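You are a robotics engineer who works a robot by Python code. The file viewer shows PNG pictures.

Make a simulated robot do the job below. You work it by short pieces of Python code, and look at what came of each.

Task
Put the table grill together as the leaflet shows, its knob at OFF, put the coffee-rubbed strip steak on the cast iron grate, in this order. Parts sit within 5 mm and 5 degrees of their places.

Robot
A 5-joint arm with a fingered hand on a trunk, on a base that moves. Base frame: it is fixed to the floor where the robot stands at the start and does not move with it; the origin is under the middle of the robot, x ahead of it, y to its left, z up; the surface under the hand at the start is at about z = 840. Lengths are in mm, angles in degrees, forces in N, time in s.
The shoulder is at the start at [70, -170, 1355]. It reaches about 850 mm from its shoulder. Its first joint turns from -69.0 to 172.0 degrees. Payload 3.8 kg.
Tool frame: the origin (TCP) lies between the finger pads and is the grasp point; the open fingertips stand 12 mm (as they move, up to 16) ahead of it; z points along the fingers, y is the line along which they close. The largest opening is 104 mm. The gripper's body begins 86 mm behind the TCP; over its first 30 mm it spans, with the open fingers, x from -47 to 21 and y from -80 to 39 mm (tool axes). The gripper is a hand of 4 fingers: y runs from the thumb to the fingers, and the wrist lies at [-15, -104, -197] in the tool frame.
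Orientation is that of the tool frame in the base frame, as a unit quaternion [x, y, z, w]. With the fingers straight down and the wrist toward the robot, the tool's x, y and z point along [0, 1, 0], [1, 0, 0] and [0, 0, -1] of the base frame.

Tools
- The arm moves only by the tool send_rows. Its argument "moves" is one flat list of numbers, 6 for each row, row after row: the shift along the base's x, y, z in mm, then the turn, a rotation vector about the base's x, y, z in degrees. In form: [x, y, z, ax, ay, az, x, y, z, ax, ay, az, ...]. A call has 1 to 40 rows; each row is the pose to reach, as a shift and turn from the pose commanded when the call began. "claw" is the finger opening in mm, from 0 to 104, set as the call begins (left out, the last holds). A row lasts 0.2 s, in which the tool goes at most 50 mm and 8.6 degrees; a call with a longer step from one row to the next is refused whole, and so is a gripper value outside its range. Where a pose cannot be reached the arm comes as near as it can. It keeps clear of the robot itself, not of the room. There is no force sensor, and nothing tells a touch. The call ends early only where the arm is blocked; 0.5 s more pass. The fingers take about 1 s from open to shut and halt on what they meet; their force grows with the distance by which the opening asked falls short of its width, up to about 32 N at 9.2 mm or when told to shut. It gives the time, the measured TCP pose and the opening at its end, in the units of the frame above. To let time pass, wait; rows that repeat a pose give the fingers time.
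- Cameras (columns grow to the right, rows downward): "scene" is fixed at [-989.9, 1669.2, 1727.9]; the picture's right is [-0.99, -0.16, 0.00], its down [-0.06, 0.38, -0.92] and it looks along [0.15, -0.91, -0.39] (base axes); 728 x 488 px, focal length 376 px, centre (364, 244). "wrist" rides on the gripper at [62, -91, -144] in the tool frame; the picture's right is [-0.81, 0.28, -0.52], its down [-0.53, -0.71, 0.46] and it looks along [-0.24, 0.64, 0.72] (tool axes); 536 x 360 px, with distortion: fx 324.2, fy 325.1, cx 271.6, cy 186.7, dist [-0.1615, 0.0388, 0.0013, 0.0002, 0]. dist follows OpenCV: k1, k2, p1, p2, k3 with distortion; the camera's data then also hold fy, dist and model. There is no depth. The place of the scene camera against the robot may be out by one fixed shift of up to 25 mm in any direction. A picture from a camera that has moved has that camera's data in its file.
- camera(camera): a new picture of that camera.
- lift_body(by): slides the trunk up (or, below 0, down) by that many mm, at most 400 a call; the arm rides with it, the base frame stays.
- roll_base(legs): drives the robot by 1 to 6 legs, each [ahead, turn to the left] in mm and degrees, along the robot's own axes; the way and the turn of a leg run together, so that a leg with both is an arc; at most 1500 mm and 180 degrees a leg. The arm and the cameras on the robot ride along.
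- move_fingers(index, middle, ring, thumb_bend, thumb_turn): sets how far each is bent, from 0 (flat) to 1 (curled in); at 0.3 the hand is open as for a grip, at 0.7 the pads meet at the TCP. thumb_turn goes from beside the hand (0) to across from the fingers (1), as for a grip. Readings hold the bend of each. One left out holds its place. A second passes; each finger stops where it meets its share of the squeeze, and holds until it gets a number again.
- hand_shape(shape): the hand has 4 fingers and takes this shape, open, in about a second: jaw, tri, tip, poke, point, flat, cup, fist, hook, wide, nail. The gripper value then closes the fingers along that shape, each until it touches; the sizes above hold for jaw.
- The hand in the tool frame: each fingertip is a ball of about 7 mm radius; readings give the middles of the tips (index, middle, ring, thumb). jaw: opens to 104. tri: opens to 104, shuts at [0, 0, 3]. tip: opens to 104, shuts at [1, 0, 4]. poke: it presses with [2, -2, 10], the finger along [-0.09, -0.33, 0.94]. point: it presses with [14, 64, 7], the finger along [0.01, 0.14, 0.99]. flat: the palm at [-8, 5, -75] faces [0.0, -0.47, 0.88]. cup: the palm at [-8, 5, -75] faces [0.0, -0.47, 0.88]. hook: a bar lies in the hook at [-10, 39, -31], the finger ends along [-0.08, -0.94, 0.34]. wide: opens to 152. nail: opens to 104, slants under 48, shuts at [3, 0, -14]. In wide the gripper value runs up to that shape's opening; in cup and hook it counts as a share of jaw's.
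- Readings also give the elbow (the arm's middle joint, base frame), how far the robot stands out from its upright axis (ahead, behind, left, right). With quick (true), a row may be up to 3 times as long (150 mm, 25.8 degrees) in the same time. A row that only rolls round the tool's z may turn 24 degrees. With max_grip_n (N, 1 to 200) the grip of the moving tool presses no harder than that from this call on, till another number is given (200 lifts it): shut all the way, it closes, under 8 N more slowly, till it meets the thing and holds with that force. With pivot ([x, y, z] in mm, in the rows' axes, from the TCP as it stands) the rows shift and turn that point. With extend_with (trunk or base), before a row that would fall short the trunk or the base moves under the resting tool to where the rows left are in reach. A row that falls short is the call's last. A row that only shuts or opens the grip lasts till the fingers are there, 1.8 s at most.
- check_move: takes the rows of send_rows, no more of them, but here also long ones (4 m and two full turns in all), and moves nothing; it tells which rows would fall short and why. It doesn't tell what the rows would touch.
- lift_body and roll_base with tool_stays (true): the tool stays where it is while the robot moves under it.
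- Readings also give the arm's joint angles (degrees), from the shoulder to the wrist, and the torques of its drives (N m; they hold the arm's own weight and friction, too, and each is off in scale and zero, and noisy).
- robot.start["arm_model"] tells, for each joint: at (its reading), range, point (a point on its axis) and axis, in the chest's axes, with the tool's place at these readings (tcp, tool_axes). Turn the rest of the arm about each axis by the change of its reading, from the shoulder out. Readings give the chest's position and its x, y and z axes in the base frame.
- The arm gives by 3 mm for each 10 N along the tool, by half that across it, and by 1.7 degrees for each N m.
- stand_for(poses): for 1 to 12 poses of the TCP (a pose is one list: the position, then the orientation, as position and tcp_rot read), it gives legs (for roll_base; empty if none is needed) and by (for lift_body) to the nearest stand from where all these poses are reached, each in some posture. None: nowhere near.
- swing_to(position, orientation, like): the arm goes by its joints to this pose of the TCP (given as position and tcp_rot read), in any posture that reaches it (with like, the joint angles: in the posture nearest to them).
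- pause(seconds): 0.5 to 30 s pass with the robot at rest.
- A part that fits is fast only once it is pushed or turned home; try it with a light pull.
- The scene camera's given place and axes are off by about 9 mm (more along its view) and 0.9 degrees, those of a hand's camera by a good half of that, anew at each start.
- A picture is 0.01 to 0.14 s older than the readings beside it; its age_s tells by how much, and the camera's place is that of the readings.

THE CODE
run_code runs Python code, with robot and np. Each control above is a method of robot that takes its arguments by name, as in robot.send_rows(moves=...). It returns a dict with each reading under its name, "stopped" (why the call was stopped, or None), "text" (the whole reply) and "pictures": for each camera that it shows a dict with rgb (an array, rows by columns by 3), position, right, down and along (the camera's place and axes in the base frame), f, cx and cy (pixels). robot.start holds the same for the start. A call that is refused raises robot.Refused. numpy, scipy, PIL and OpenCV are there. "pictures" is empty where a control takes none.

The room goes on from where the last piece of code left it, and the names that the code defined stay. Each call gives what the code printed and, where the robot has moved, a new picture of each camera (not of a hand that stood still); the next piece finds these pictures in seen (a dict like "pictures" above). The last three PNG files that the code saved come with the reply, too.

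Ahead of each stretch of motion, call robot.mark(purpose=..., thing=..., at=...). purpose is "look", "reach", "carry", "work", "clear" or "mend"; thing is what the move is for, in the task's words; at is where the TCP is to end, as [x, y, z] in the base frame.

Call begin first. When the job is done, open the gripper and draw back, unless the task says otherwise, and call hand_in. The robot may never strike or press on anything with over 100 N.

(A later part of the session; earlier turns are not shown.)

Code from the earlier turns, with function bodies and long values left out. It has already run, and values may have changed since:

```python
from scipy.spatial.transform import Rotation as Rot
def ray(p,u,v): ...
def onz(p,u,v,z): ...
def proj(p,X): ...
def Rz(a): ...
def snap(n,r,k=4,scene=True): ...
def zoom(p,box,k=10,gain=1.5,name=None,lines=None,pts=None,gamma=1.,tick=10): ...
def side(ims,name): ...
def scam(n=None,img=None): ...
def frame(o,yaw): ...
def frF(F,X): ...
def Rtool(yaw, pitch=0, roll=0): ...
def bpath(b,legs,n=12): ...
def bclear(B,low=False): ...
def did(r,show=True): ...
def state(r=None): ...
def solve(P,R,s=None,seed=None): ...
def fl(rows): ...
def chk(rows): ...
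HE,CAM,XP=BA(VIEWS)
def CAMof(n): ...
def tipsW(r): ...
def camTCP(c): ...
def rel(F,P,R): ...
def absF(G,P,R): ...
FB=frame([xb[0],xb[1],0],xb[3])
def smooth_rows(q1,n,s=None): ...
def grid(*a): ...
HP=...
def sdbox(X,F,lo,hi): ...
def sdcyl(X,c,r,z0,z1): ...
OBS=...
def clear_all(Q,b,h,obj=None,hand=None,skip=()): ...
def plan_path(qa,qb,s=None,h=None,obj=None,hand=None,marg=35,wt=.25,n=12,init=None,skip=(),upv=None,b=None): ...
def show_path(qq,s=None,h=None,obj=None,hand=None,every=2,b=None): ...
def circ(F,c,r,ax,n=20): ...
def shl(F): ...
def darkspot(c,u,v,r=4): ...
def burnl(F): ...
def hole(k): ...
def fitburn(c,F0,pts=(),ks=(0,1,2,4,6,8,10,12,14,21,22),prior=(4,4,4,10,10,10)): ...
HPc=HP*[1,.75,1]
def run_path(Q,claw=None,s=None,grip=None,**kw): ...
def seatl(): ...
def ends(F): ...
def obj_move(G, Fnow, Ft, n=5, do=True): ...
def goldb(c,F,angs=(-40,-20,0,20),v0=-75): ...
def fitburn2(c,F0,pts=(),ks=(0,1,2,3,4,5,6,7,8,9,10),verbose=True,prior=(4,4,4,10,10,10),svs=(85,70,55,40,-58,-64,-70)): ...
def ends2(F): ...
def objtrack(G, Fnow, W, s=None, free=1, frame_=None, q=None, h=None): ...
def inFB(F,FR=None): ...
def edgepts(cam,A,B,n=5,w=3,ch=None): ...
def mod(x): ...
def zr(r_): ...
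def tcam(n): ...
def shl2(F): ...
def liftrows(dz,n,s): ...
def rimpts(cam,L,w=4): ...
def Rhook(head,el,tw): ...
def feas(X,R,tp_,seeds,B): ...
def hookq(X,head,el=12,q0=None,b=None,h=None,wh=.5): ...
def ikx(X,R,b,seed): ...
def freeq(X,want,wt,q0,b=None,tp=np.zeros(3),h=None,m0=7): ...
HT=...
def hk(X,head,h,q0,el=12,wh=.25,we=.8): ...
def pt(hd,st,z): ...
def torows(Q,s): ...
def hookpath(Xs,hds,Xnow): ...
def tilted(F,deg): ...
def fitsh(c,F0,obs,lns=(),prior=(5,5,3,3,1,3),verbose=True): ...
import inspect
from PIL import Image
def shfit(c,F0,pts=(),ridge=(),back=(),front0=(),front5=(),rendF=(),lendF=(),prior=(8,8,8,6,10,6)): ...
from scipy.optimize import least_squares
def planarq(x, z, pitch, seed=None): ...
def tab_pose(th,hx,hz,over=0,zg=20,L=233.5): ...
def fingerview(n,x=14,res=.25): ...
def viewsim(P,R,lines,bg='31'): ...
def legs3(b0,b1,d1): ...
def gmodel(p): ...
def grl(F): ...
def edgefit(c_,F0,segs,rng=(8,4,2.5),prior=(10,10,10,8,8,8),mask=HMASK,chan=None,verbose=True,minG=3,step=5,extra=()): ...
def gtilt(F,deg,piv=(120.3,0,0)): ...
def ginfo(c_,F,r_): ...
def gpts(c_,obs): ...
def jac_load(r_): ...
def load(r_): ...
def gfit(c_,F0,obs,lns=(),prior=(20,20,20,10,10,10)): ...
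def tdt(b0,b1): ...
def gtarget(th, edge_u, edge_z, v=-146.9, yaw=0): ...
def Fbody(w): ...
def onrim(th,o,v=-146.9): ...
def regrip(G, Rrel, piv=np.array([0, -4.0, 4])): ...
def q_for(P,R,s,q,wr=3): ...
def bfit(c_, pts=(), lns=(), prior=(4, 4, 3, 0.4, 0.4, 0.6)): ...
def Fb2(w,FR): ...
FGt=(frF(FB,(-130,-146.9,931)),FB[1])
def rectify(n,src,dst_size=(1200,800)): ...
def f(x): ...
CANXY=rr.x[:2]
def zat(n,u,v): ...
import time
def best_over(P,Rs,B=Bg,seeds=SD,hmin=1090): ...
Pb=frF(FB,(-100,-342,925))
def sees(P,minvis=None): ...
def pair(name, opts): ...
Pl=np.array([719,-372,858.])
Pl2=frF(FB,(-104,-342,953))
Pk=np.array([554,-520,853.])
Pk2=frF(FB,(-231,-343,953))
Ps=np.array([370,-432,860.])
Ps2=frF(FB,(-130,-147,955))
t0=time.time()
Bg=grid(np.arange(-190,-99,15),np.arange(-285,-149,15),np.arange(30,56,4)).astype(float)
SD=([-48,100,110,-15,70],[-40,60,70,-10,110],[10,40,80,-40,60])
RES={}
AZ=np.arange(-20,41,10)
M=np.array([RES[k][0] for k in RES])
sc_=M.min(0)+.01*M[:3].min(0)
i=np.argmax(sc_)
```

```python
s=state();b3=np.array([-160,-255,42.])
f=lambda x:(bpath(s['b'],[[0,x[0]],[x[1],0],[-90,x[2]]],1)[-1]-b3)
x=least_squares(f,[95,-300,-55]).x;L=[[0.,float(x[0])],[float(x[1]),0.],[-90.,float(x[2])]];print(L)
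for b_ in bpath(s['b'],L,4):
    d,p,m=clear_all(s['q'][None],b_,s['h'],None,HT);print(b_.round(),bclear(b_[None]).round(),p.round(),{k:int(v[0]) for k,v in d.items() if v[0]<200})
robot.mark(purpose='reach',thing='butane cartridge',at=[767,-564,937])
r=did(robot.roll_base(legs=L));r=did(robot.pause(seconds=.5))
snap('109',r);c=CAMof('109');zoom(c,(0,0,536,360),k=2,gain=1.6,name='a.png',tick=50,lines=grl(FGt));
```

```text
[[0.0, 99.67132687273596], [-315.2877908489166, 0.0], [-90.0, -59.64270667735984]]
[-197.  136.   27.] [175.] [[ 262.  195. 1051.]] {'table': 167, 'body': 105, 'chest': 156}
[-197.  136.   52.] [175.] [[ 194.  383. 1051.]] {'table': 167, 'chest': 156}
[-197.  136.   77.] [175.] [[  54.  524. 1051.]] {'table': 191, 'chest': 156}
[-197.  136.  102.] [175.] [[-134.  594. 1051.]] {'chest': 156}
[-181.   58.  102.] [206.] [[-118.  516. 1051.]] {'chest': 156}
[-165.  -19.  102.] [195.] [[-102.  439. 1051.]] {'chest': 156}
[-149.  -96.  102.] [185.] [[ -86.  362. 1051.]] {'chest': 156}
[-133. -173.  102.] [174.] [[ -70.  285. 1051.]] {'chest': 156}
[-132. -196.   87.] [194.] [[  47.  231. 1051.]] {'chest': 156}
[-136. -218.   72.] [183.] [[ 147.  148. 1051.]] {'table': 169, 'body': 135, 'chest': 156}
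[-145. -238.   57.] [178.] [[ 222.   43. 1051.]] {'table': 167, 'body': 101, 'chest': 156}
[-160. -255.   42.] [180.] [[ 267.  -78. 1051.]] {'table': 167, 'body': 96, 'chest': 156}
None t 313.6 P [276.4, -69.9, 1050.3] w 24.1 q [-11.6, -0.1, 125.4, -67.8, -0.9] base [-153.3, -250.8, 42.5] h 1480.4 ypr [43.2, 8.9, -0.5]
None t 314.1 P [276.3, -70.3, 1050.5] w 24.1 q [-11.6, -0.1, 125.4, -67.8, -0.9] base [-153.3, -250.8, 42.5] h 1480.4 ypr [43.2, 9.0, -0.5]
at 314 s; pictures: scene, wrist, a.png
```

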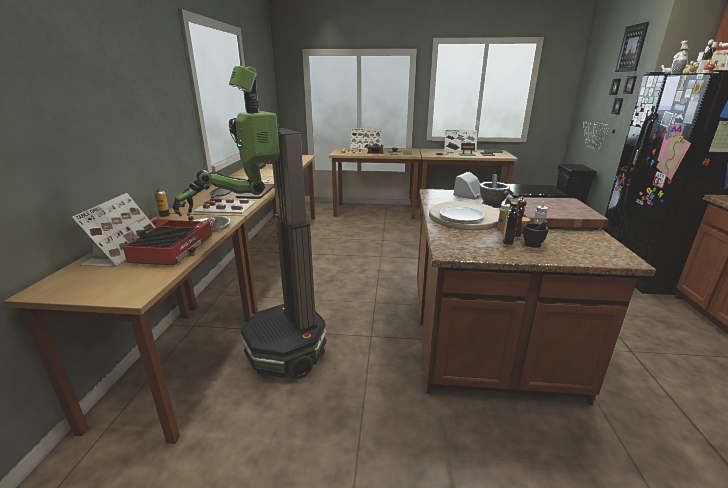

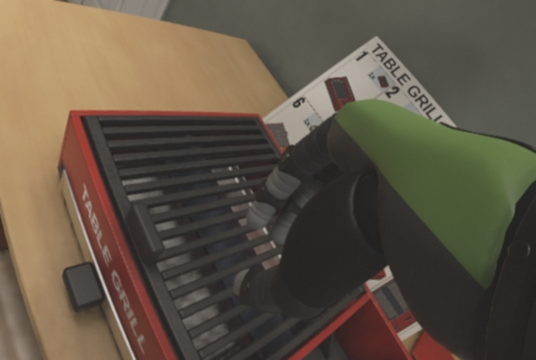

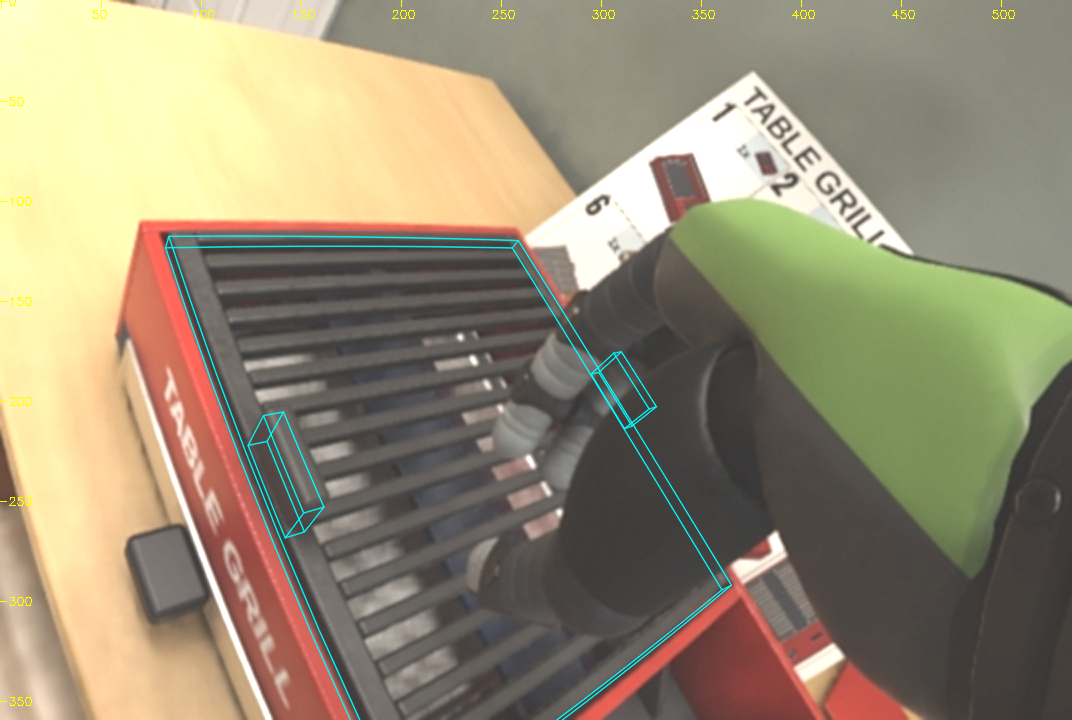

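```python
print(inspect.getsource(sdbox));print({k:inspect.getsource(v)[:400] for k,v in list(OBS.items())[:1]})
s=state();BE=22
for A in(0,5,10,15,20,25,30):
    a_=Rz(A)@np.array([1.,0,0]);Pg=np.r_[CANXY,931.3]-a_*13.2;x,e=solve(Pg,Rtool(A-90,0,90-BE),s,seed=np.array([34,59,28,-15,125,1180.]));print(A,x,round(e,2))
x,e=solve(frF(FB,(-100,-342,935)),Rtool(92.4,0,-BE),s,seed=np.array([-43,114,119,-11,63,1243.]));print(x,e)
print(HT.shape,HPc.shape,HP.shape,HT.min(0),HT.max(0))
```

```text
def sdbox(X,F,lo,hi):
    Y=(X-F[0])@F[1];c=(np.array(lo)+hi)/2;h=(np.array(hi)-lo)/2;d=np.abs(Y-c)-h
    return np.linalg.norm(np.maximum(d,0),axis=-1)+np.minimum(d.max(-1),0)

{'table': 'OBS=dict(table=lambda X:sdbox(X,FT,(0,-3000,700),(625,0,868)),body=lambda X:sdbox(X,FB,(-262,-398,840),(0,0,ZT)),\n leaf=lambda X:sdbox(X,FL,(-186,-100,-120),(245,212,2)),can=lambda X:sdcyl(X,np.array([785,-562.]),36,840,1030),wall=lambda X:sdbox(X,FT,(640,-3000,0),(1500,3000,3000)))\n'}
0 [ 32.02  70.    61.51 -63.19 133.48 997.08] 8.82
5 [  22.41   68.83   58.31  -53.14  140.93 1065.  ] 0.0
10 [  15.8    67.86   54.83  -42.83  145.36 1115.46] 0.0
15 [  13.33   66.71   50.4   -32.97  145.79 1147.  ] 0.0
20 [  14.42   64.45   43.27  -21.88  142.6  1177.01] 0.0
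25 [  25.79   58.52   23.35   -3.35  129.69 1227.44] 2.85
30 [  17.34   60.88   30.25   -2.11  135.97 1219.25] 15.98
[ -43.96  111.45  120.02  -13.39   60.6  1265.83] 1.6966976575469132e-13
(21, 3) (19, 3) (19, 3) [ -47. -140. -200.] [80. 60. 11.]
at 314 s; pictures: none, as the robot has not moved
```

```python
A=19;a_=Rz(A)@np.array([1.,0,0]);Pg=np.r_[CANXY,931.3]-a_*13.2;Rg=Rtool(A-90,0,90-BE);xg,e=solve(Pg,Rg,s,seed=np.array([14,64,43,-22,143,1180.]));print(xg,e)
OBS['body']=lambda X:sdbox(X,FB,(-262,-398,840),(0,0,950))
OBS['tab']=lambda X:np.minimum(sdbox(X,FB,(-252,-170,930),(-238,-124,964)),sdbox(X,FB,(-22,-170,930),(-8,-124,964)))
OBS['can']=lambda X:sdcyl(X,CANXY,34,840,1036)
Q,cost=plan_path(s['q'],xg[:5],s,hand=HT,wt=.02,n=8);show_path(Q,s,hand=HT,every=1)
r=run_path(Q,claw=100,s=s,astep=8,step=46,jstep=12)
s=state();r=did(robot.lift_body(by=1075-s['P'][2]))
snap('110',r);c=CAMof('110')
def canl(F):
    t=np.radians(np.arange(0,361,15));L=[frF(F,np.c_[r_*np.cos(t),r_*np.sin(t),t*0+z]) for r_,z in((33,0),(33,160),(15.3,181),(15.3,188))];return L+[frF(F,[(0,0,188),(0,0,195)])]
FC0=frame(np.r_[CANXY,840],0)
zoom(c,(0,0,536,360),k=2,gain=1.6,name='a.png',tick=50,lines=canl(FC0));
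```

```text
[  13.79   65.07   45.11  -24.33  143.65 1170.37] 2.8962073947853964e-13
0 [-11.6  -0.1 125.4 -67.8  -0.9] [ 276.27  -70.26 1050.53] [43.19  8.99 -0.57] {'body': 84, 'tab': 89}
1 [ -8.44  15.02 119.54 -63.79  16.72] [ 359.21 -114.   1049.88] [33.93 11.72 -2.47] {'body': 82, 'tab': 140}
2 [ -5.93  28.   112.04 -59.64  34.49] [ 440.4  -163.54 1055.9 ] [22.74 14.82 -1.59] {'body': 87}
3 [ -3.78  38.7  103.13 -55.17  52.4 ] [ 517.85 -219.12 1069.12] [ 9.36 18.17  2.55] {'body': 99, 'leaf': 127}
4 [ -1.66  47.2   93.04 -50.23  70.44] [ 589.19 -280.45 1089.77] [-6.24 20.98 10.44] {'body': 133, 'leaf': 96}
5 [  0.8   53.72  81.99 -44.71  88.6 ] [ 651.9  -346.82 1117.76] [-23.67  21.88  22.12] {'leaf': 129, 'wall': 147}
6 [  3.95  58.59  70.19 -38.56 106.86] [ 703.44 -417.26 1152.77] [-41.67  19.23  36.68] {'wall': 112}
7 [  8.17  62.21  57.84 -31.76 125.22] [ 741.47 -490.55 1194.21] [-58.13  11.97  52.39] {'wall': 83}
8 [ 13.79  65.07  45.11 -24.33 143.65] [ 763.92 -565.44 1241.36] [-71.05   0.05  68.05] {'wall': 70}
None t 318.8 P [763.0, -564.8, 1241.8] w 98.7 q [13.6, 65.1, 45.3, -24.4, 143.9] base [-153.3, -250.8, 42.5] h 1482.0 ypr [-71.0, -0.2, 68.2]
21 rows; joint miss [-0.19  0.03  0.19 -0.07  0.25] tips [[9.1, 56.7, 3.0], [-8.7, 56.8, 3.5], [-24.9, -7.4, -54.9], [-0.3, -58.3, 1.7]]
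None t 321.2 P [761.7, -564.6, 1075.8] w 98.7 q [13.8, 65.0, 45.1, -24.3, 143.7] base [-153.3, -250.8, 42.5] h 1315.5 ypr [-71.0, 0.1, 68.1]
at 321 s; pictures: scene, wrist, a.png
```

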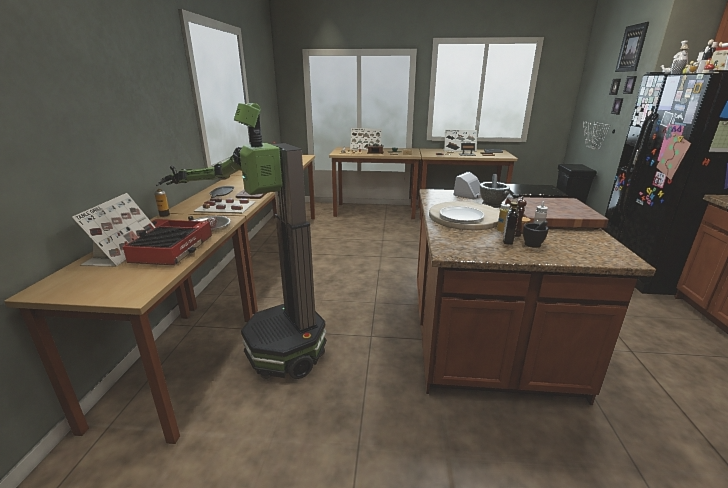

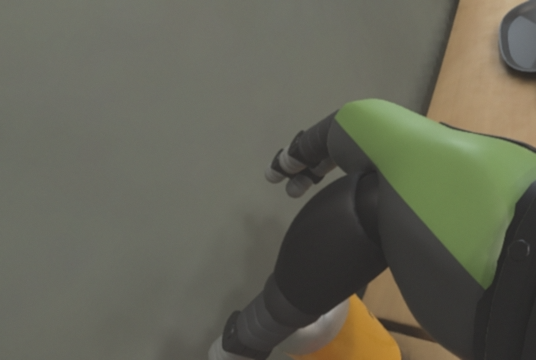

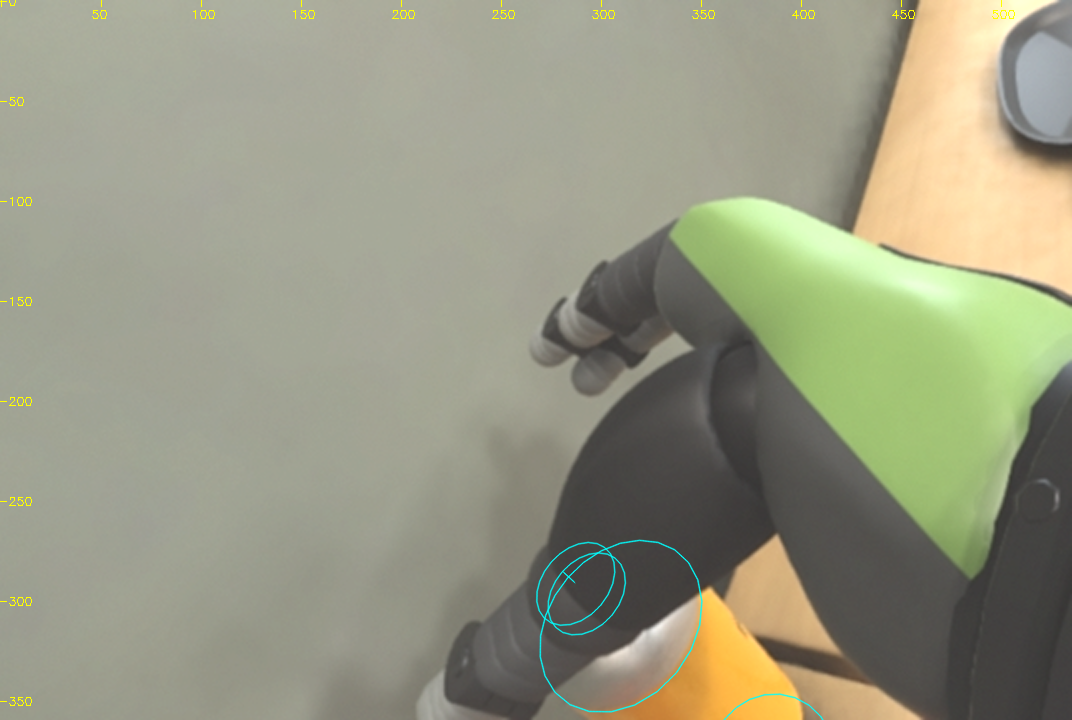

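```python
s=state();r=did(robot.lift_body(by=931.3-s['P'][2]));zr(r)
snap('111',r);c=CAMof('111')
zoom(c,(0,0,536,360),k=2,gain=1.6,name='a.png',tick=50,lines=canl(FC0),pts=tipsW(r));
T=tipsW(r)-np.r_[CANXY,840];print(T@Rz(A))
```

```text
None t 323.3 P [762.5, -565.5, 930.1] w 98.7 q [13.4, 65.2, 45.4, -24.4, 144.1] base [-153.3, -250.8, 42.5] h 1169.2 ypr [-71.0, 0.1, 68.1]
q [ 13.4  65.2  45.4 -24.4 144.1] h 1169.2 z 930.1 fk z-h -239.0 torq [ 6.39 17.66  3.    0.46 -0.07] tips [[9.1, 56.7, 3.0], [-8.7, 56.8, 3.5], [-24.9, -7.4, -54.9], [-0.3, -58.3, 1.7]] 98.7
[[ -8.4  -56.24  97.47]
 [-14.58 -56.36  80.77]
 [-74.81   7.84  87.49]
 [-13.12  58.75  89.13]]
at 323 s; pictures: scene, wrist, a.png
```

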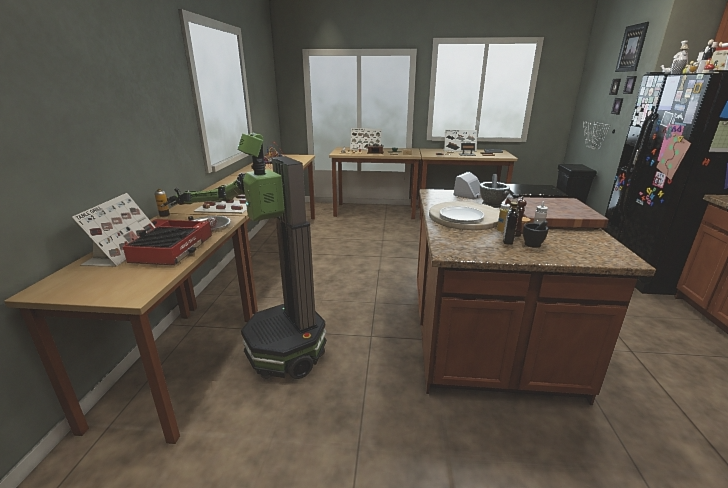

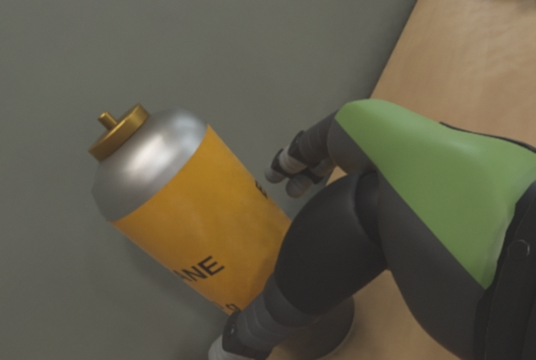

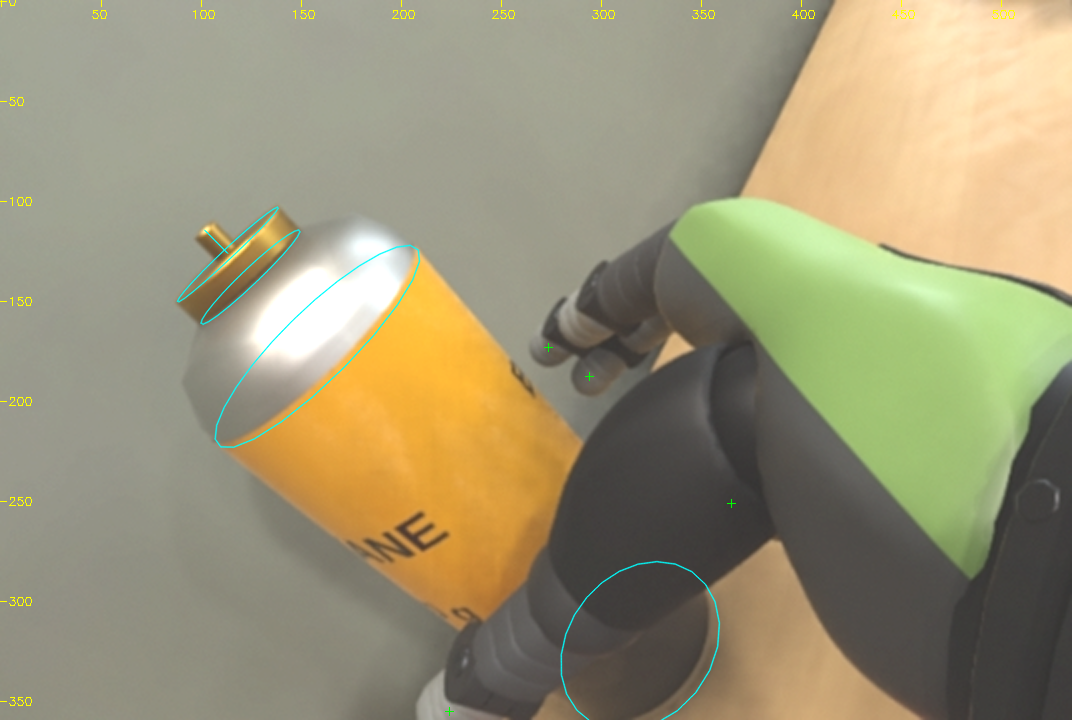

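```python
def canfit(c_,F0,sil,ring=(),pts=(),prior=(8,8,8,6,6),R=33.):
    # sil: outline points of the barrel; ring: (r,z,u,v) points on circles; pts: (X,u,v)
    def mk(x): return (F0[0]+x[:3],Rot.from_rotvec(F0[1]@np.radians([x[3],x[4],0])).as_matrix()@F0[1])
    t=np.radians(np.arange(0,360,1.))
    def f(x):
        F=mk(x);res=[];ax=F[1][:,2]
        for u,v in sil:
            o,d=ray(c_,u,v);n=np.cross(d,ax);n/=np.linalg.norm(n);res.append((abs((F[0]-o)@n)-R)/.4)
        for r_,z,u,v in ring:
            P=proj(c_,frF(F,np.c_[r_*np.cos(t),r_*np.sin(t),t*0+z]));i=np.argmin(np.linalg.norm(P-[u,v],axis=1));d=P[(i+1)%360]-P[i-1];d/=np.linalg.norm(d);e=np.array([u,v])-P[i];res.append((d[0]*e[1]-d[1]*e[0])/.7)
        for X,u,v in pts: res+=list((proj(c_,frF(F,X))[0]-[u,v])/.7)
        return np.r_[res,x/np.array(prior)]
    rr=least_squares(f,np.zeros(5),loss='soft_l1',f_scale=2);F=mk(rr.x);print('can',F[0],'axis',F[1][:,2].round(3),'res',rr.fun[:-5].round(1));return F
side([zoom(c,(80,95,220,235),k=6,gain=1.5),zoom(c,(190,150,300,325),k=5,gain=1.5)],'a.png')
```

```text
at 323 s; pictures: a.png
```

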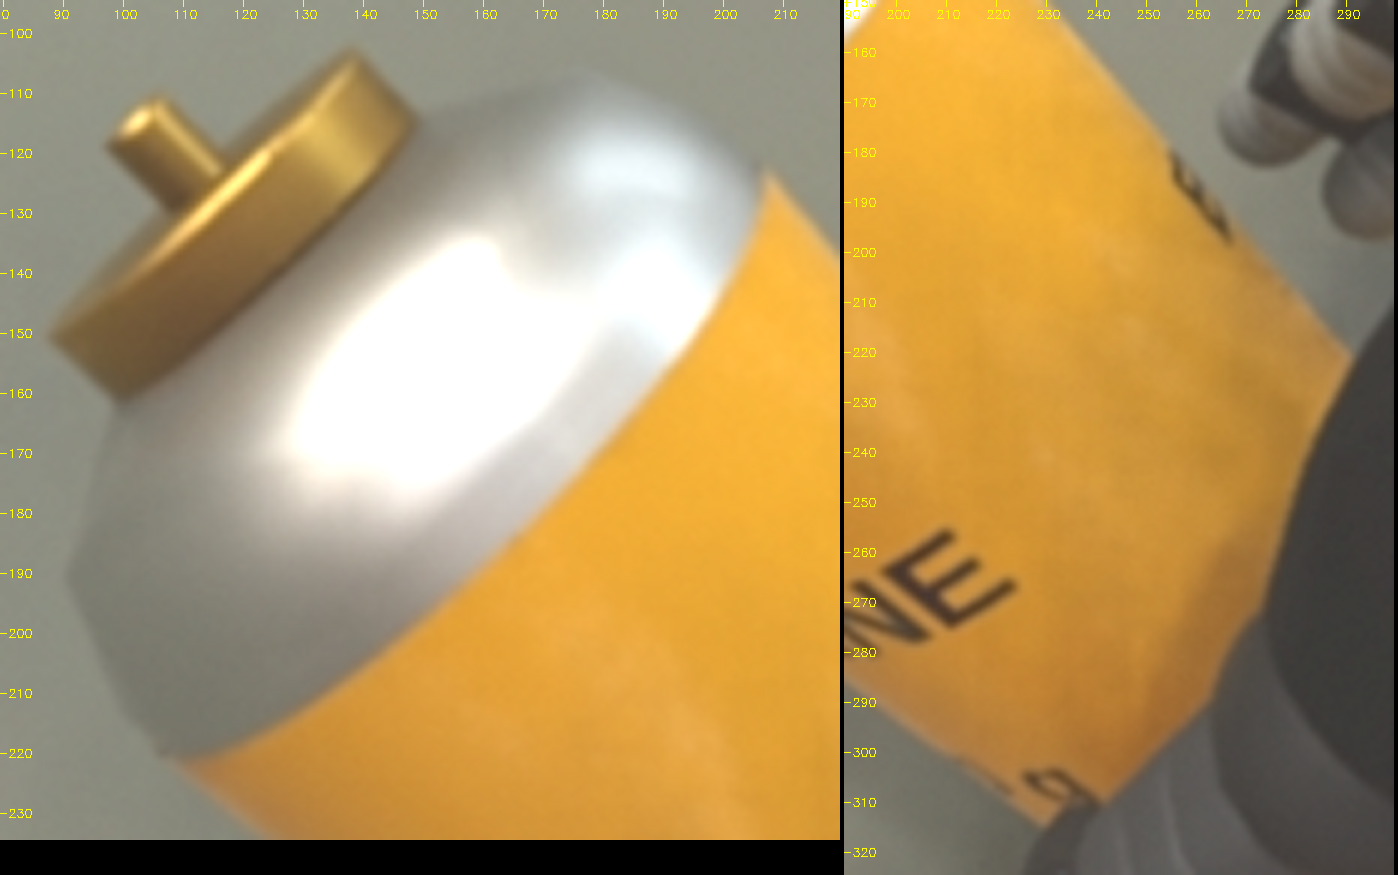

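```python
Pc,Rc=camTCP(c)
for R_ in(32.5,33):
    FC=canfit(c,FC0,[(207.5,122.5),(232,150),(291.5,221),(108,222),(126,235),(190,286.5),(229.5,315)],[(R_,160,178.5,173),(R_,160,148,200),(R_,160,200,140)],[((0,0,195),101.8,114.3)],prior=(8,8,8,.3,.3),R=R_)
    print((np.array(r['fingertips'])@Rc.T+Pc-FC[0])@Rz(A))
```

```text
can [ 773.87 -560.39  840.94] axis [ 0.01 -0.    1.  ] res [ 0.8  1.7  0.3  1.  -0.4  1.1  0.4  0.7 -1.3 -4.  -2.2 -2.3]
[[ -6.86 -58.01  96.18]
 [-13.06 -58.09  79.49]
 [-73.23   6.15  86.38]
 [-11.5   57.    88.08]]
can [ 776.1  -561.03  840.61] axis [ 0.01 -0.    1.  ] res [ 0.6  1.5  0.1  0.9 -0.5  1.   0.3  0.9 -1.1 -3.7 -1.5 -1.6]
[[ -8.77 -56.68  96.51]
 [-14.96 -56.76  79.82]
 [-75.14   7.48  86.72]
 [-13.41  58.33  88.42]]
at 323 s; pictures: none, as the robot has not moved
```

```python
r=did(robot.send_rows(moves=[0]*18,claw=0,max_grip_n=15));zr(r)
snap('112',r,scene=False);c=CAMof('112')
a=zoom(c,(60,80,380,360),k=2,gain=1.6,tick=50,lines=canl(FC),pts=tipsW(r));Image.fromarray(a).save('a.png')
```

```text
None t 326.2 P [762.8, -565.4, 929.6] w 54.1 q [13.5, 65.1, 45.3, -24.4, 144.0] base [-153.3, -250.8, 42.5] h 1169.1 ypr [-71.0, 0.1, 68.1]
q [ 13.5  65.1  45.3 -24.4 144. ] h 1169.1 z 929.6 fk z-h -239.9 torq [ 5.69 17.82  3.57  0.47  0.02] tips [[8.9, 35.9, 4.0], [-9.3, 33.7, 3.9], [-25.0, -6.6, -60.0], [0.1, -34.5, 3.4]] 54.1
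at 326 s; pictures: scene, wrist, a.png
```

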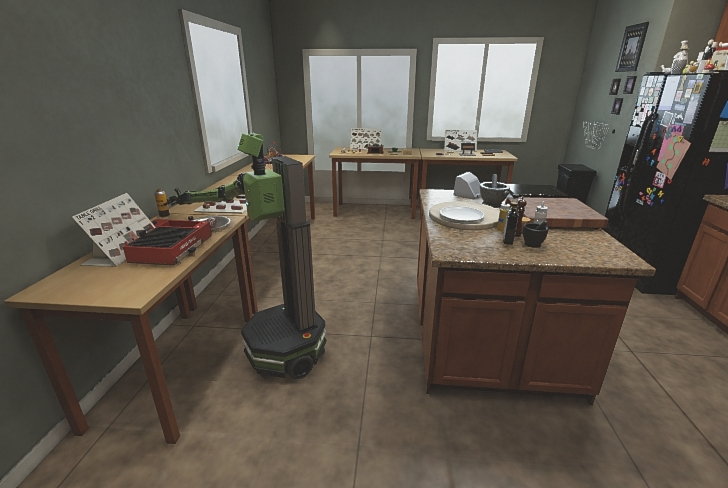

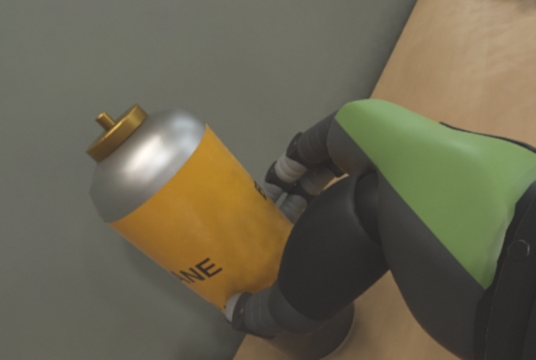

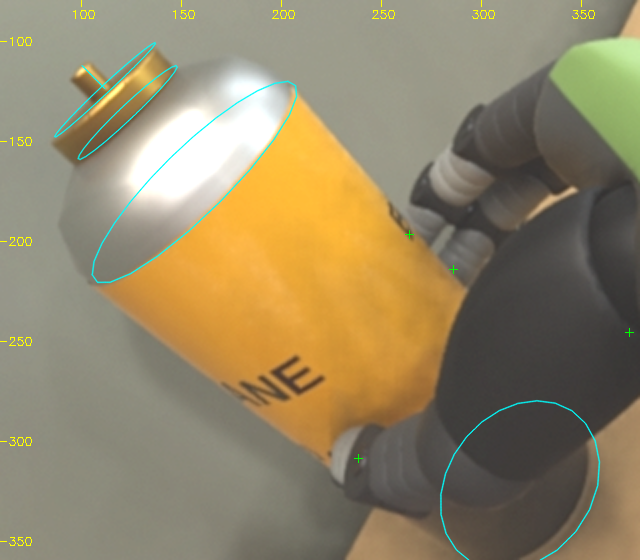

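```python
robot.mark(purpose='carry',thing='butane cartridge',at=[408.5,-196,930])
Pc,Rc=camTCP(CAM['111']);FC=(FC[0],np.eye(3));GC=rel(FC,Pc,Rc);print(GC[0],GC[1][:,2])
r=did(robot.lift_body(by=172));zr(r);load(r)
snap('113',r,scene=False);c=CAMof('113');Fn=absF(GC,*camTCP(c))
zoom(c,(0,0,536,360),k=2,gain=1.6,name='a.png',tick=50,lines=canl(Fn),pts=tipsW(r));
```

```text
[-77.2    0.12  47.22] [ 0.93 -0.   -0.37]
None t 328.8 P [762.7, -566.1, 1100.5] w 0.2 q [13.5, 65.2, 45.3, -24.4, 144.0] base [-153.3, -250.8, 42.5] h 1340.4 ypr [-71.1, -0.0, 68.0]
q [ 13.5  65.2  45.3 -24.4 144. ] h 1340.4 z 1100.5 fk z-h -238.8 torq [ 6.04 18.64  3.63  0.3   0.  ] tips [[8.8, 4.2, 3.1], [-9.0, 4.1, 3.1], [-25.0, -6.8, -61.0], [-0.1, -1.3, 0.8]] 0.2
extra torque [-0.53  0.65  0.28 -0.08] levers [0.39 0.66 0.22 0.09]
at 329 s; pictures: scene, wrist, a.png
```

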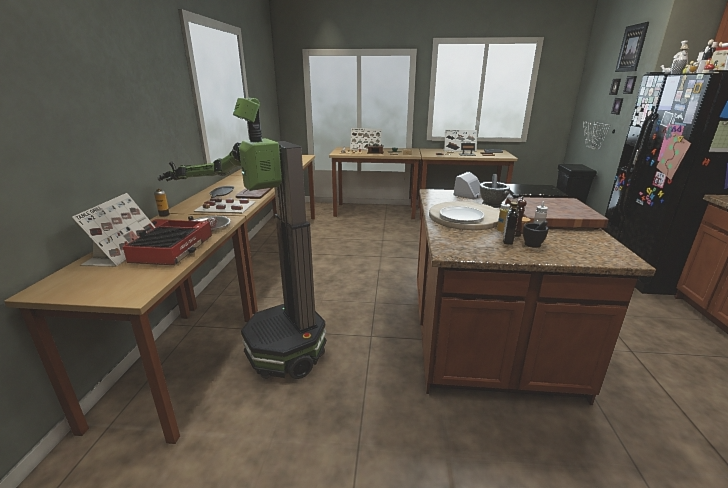

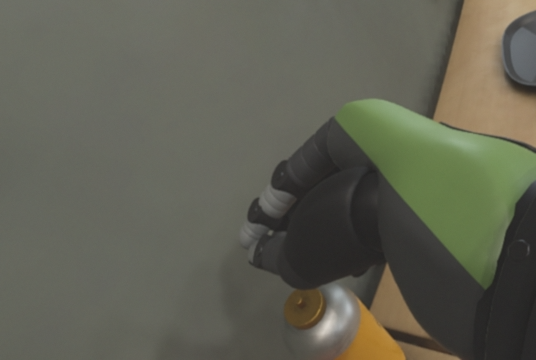

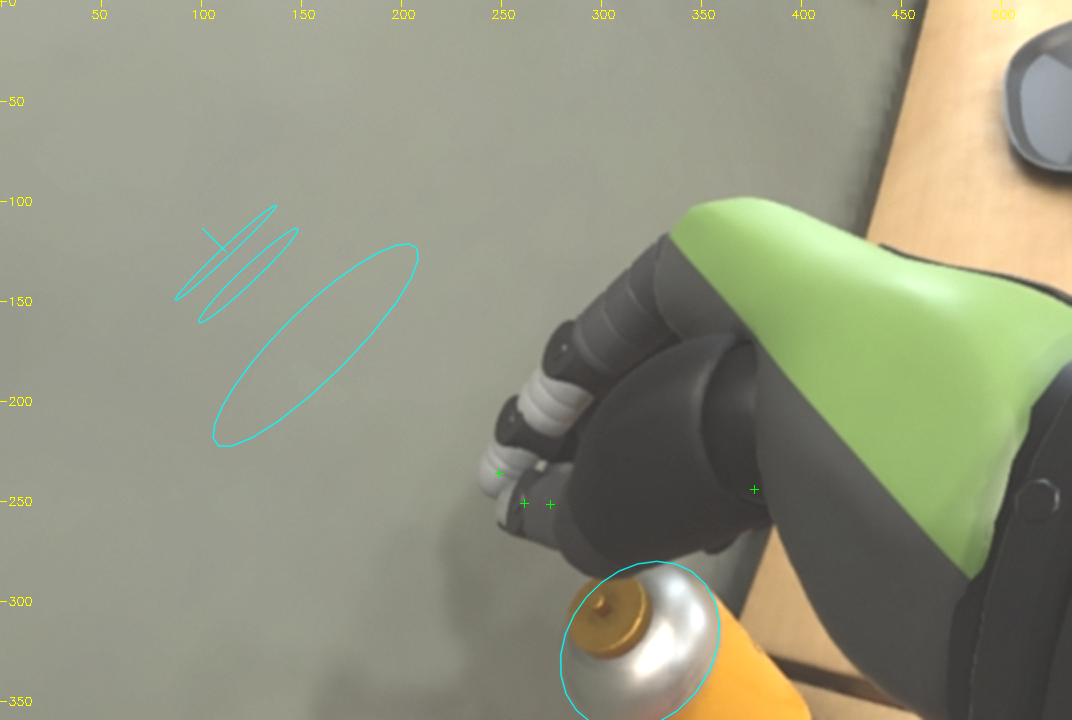

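```python
zoom(c,(270,265,420,360),k=8,gain=1.6,name='a.png',lines=canl(FC0));
sc=[scam('108'),scam(img=robot.camera(camera='scene')['pictures']['scene']['rgb'])];side([zoom(x_,(145,180,185,225),k=12,gain=1.4) for x_ in sc],'b.png')
```

```text
at 329 s; pictures: a.png, b.png
```

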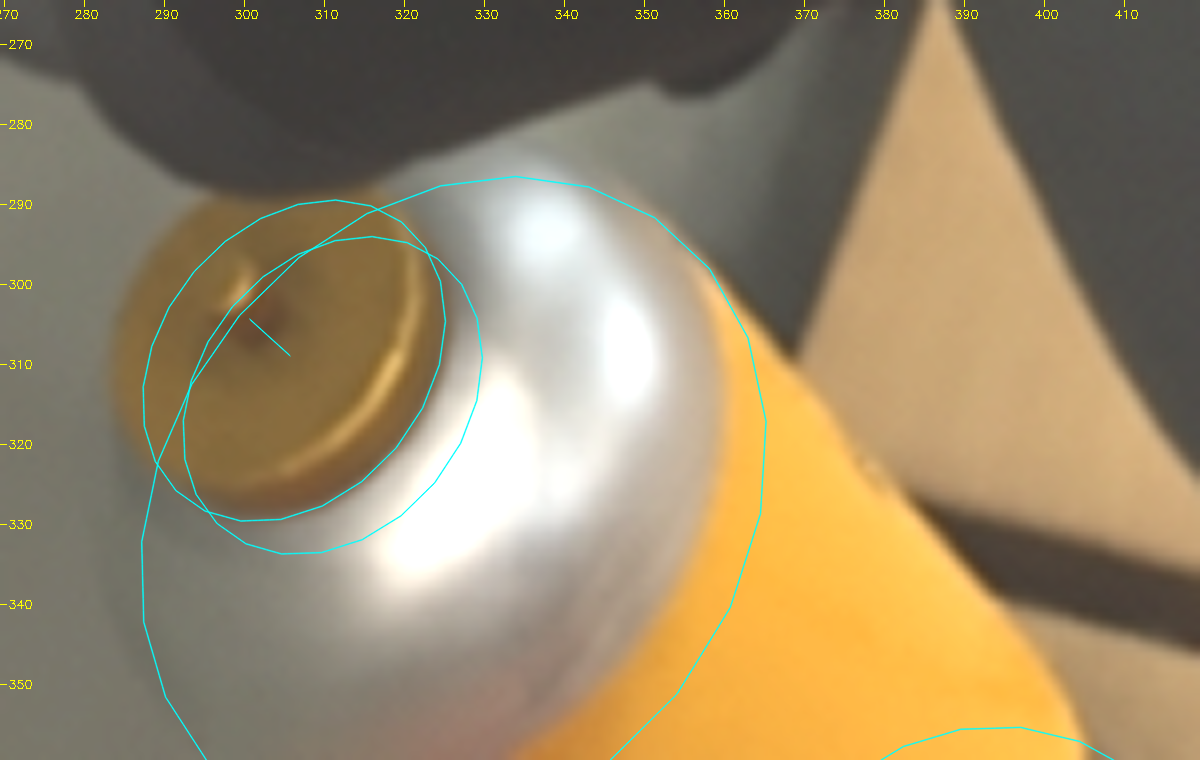

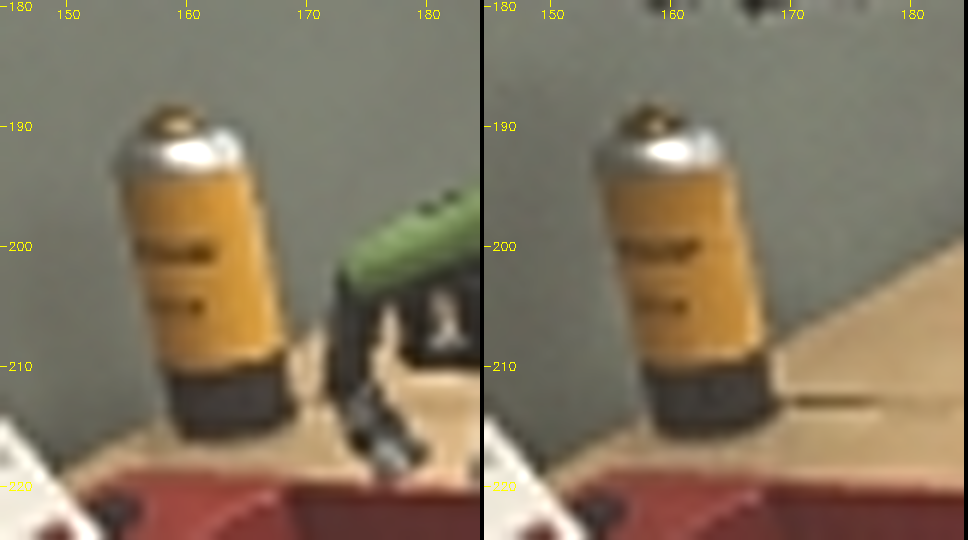

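```python
X=onz(c,302,304.7,1028);print(X,onz(c,297.5,299.5,1035),'table back edge',onz(CAM['111'],233,357,841),onz(CAM['111'],370,95,841))
CANXY=X[:2];FC0=frame(np.r_[CANXY,840],0)
robot.mark(purpose='mend',thing='butane cartridge',at=[float(CANXY[0]-6),float(CANXY[1]-2),931])
s=state();Pg=np.r_[CANXY,931.3]-a_*6.0
for A in(16,17,18,19):
    print(A,solve(np.r_[CANXY,931.3]-Rz(A)@np.array([6.,0,0]),Rtool(A-90,0,90-BE),s))
```

```text
[ 781.26 -563.01 1028.  ] [ 781.15 -563.57 1035.  ] table back edge [ 831.44 -505.85  841.  ] [ 856.17 -850.21  841.  ]
16 (array([  21.4 ,   64.13,   43.26,  -28.26,  137.71, 1148.14]), np.float64(1.4797425401819106e-12))
17 (array([  21.68,   63.58,   41.51,  -25.79,  137.02, 1156.04]), np.float64(8.699926389877267e-13))
18 (array([  22.23,   62.95,   39.45,  -23.16,  136.07, 1164.23]), np.float64(6.881491335516824e-13))
19 (array([  23.16,   62.19,   36.96,  -20.27,  134.77, 1172.99]), np.float64(5.975081205236515e-13))
at 329 s; pictures: none, as the robot has not moved
```

```python
A=18;a_=Rz(A)@np.array([1.,0,0]);Pg=np.r_[CANXY,931.3]-a_*6.0;xg,e=solve(Pg,Rtool(A-90,0,90-BE),s)
rows=smooth_rows(xg[:5],4,s);chk(rows)
r=did(robot.send_rows(moves=fl(rows),claw=100,max_grip_n=200));print(r['fingertips']);assert r['width']>95
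s=state();r=did(robot.lift_body(by=931.3-s['P'][2]));zr(r)
snap('114',r,scene=False);c=CAMof('114')
print((tipsW(r)-np.r_[CANXY,840])@Rz(A))
side([zoom(c,(80,95,220,235),k=6,gain=1.5,lines=canl(FC0)),zoom(c,(190,150,300,325),k=5,gain=1.5)],'a.png')
```

```text
every row is in reach
None t 329.9 P [775.1, -564.5, 1109.1] w 97.8 q [21.7, 63.1, 40.1, -23.5, 136.5] base [-153.3, -250.8, 42.5] h 1340.5 ypr [-71.9, -0.0, 68.1]
[[7.7, 52.0, 4.7], [-8.9, 57.3, 3.5], [-24.5, -8.0, -55.8], [-0.3, -56.9, 2.5]]
None t 332.4 P [776.2, -562.7, 932.9] w 97.8 q [22.2, 62.9, 39.8, -23.3, 136.1] base [-153.3, -250.8, 42.5] h 1164.2 ypr [-71.8, -0.0, 68.1]
q [ 22.2  62.9  39.8 -23.3 136.1] h 1164.2 z 932.9 fk z-h -231.2 torq [ 6.94 17.07  3.77  0.64 -0.04] tips [[7.7, 52.0, 4.7], [-8.9, 57.3, 3.5], [-24.5, -8.0, -55.8], [-0.3, -56.9, 2.5]] 97.8
[[  2.72 -50.12  98.26]
 [ -4.56 -55.44  83.3 ]
 [-65.66   9.62  90.96]
 [ -2.73  58.76  91.73]]
at 332 s; pictures: scene, wrist, a.png
```

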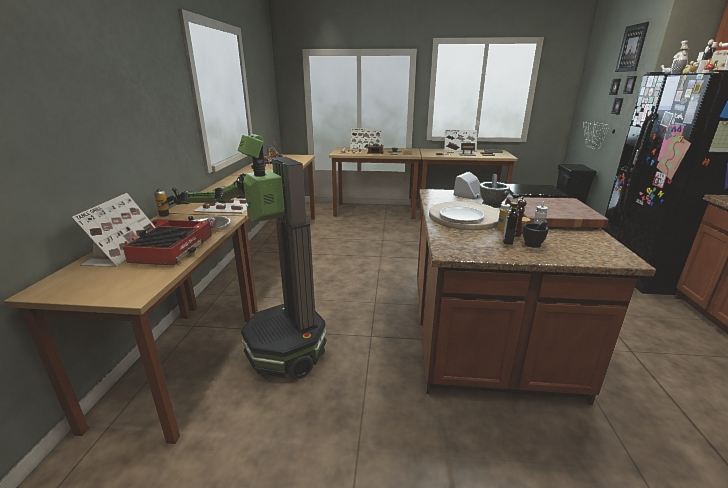

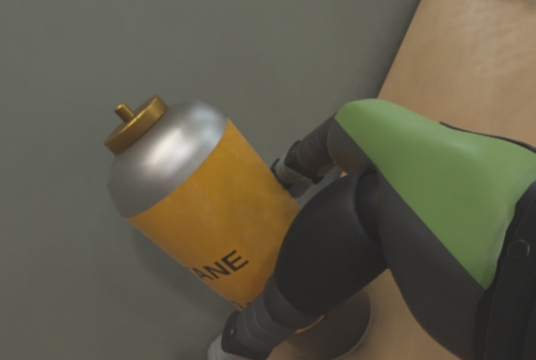

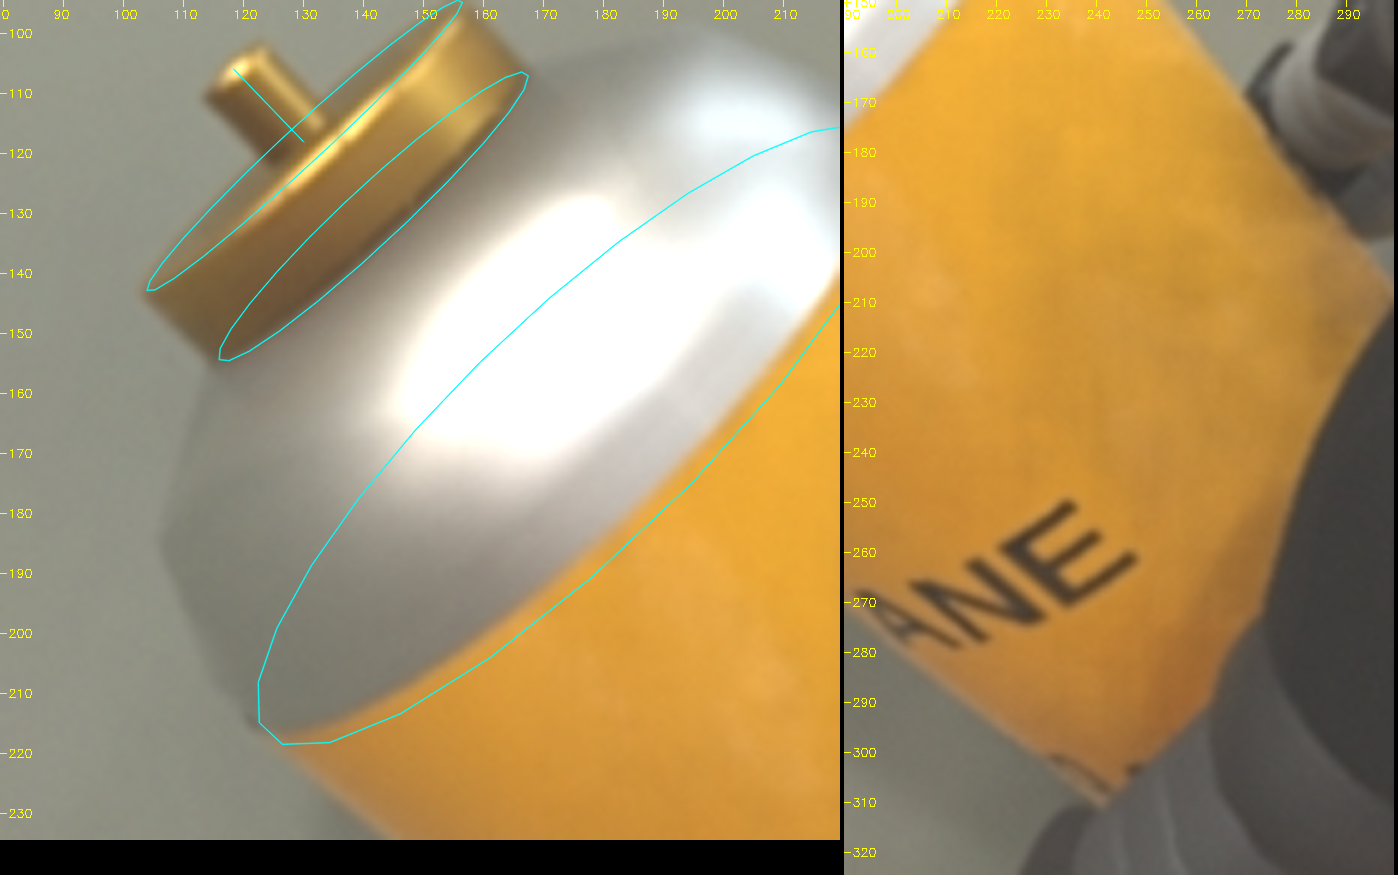

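```python
Pc,Rc=camTCP(c);FC=(FC0[0]+[0,0,.8],np.eye(3));GC=rel(FC,Pc,Rc)
r=did(robot.send_rows(moves=[0]*18,claw=0,max_grip_n=18));zr(r)
robot.mark(purpose='carry',thing='butane cartridge',at=[408.5,-196,935])
r=did(robot.lift_body(by=25));zr(r);load(r)
snap('115',r,scene=False);c=CAMof('115');Fn=absF(GC,*camTCP(c))
zoom(c,(0,0,536,360),k=2,gain=1.6,name='a.png',tick=50,lines=canl(Fn),pts=tipsW(r));
```

```text
None t 335.5 P [775.7, -562.2, 931.6] w 67.0 q [22.2, 62.9, 39.8, -23.3, 136.1] base [-153.3, -250.8, 42.5] h 1164.2 ypr [-71.8, -0.0, 68.1]
q [ 22.2  62.9  39.8 -23.3 136.1] h 1164.2 z 931.6 fk z-h -231.2 torq [ 6.36 17.84  3.69  0.43 -0.01] tips [[7.7, 45.1, 7.4], [-8.6, 41.2, 4.8], [-24.6, -6.8, -60.6], [1.3, -32.5, 3.5]] 67.0
None t 336.5 P [776.7, -565.5, 954.5] w 65.4 q [21.9, 63.0, 39.9, -23.4, 136.4] base [-153.3, -250.8, 42.5] h 1188.2 ypr [-71.9, -0.0, 68.1]
q [ 21.9  63.   39.9 -23.4 136.4] h 1188.2 z 954.5 fk z-h -231.7 torq [ 8.72 19.41  5.4   0.86  0.1 ] tips [[8.7, 43.4, 6.5], [-9.2, 39.4, 3.8], [-25.2, -6.0, -64.9], [-0.9, -34.3, 3.0]] 65.4
extra torque [1.29 2.28 1.35 0.36] levers [0.4  0.64 0.27 0.12]
at 337 s; pictures: scene, wrist, a.png
```

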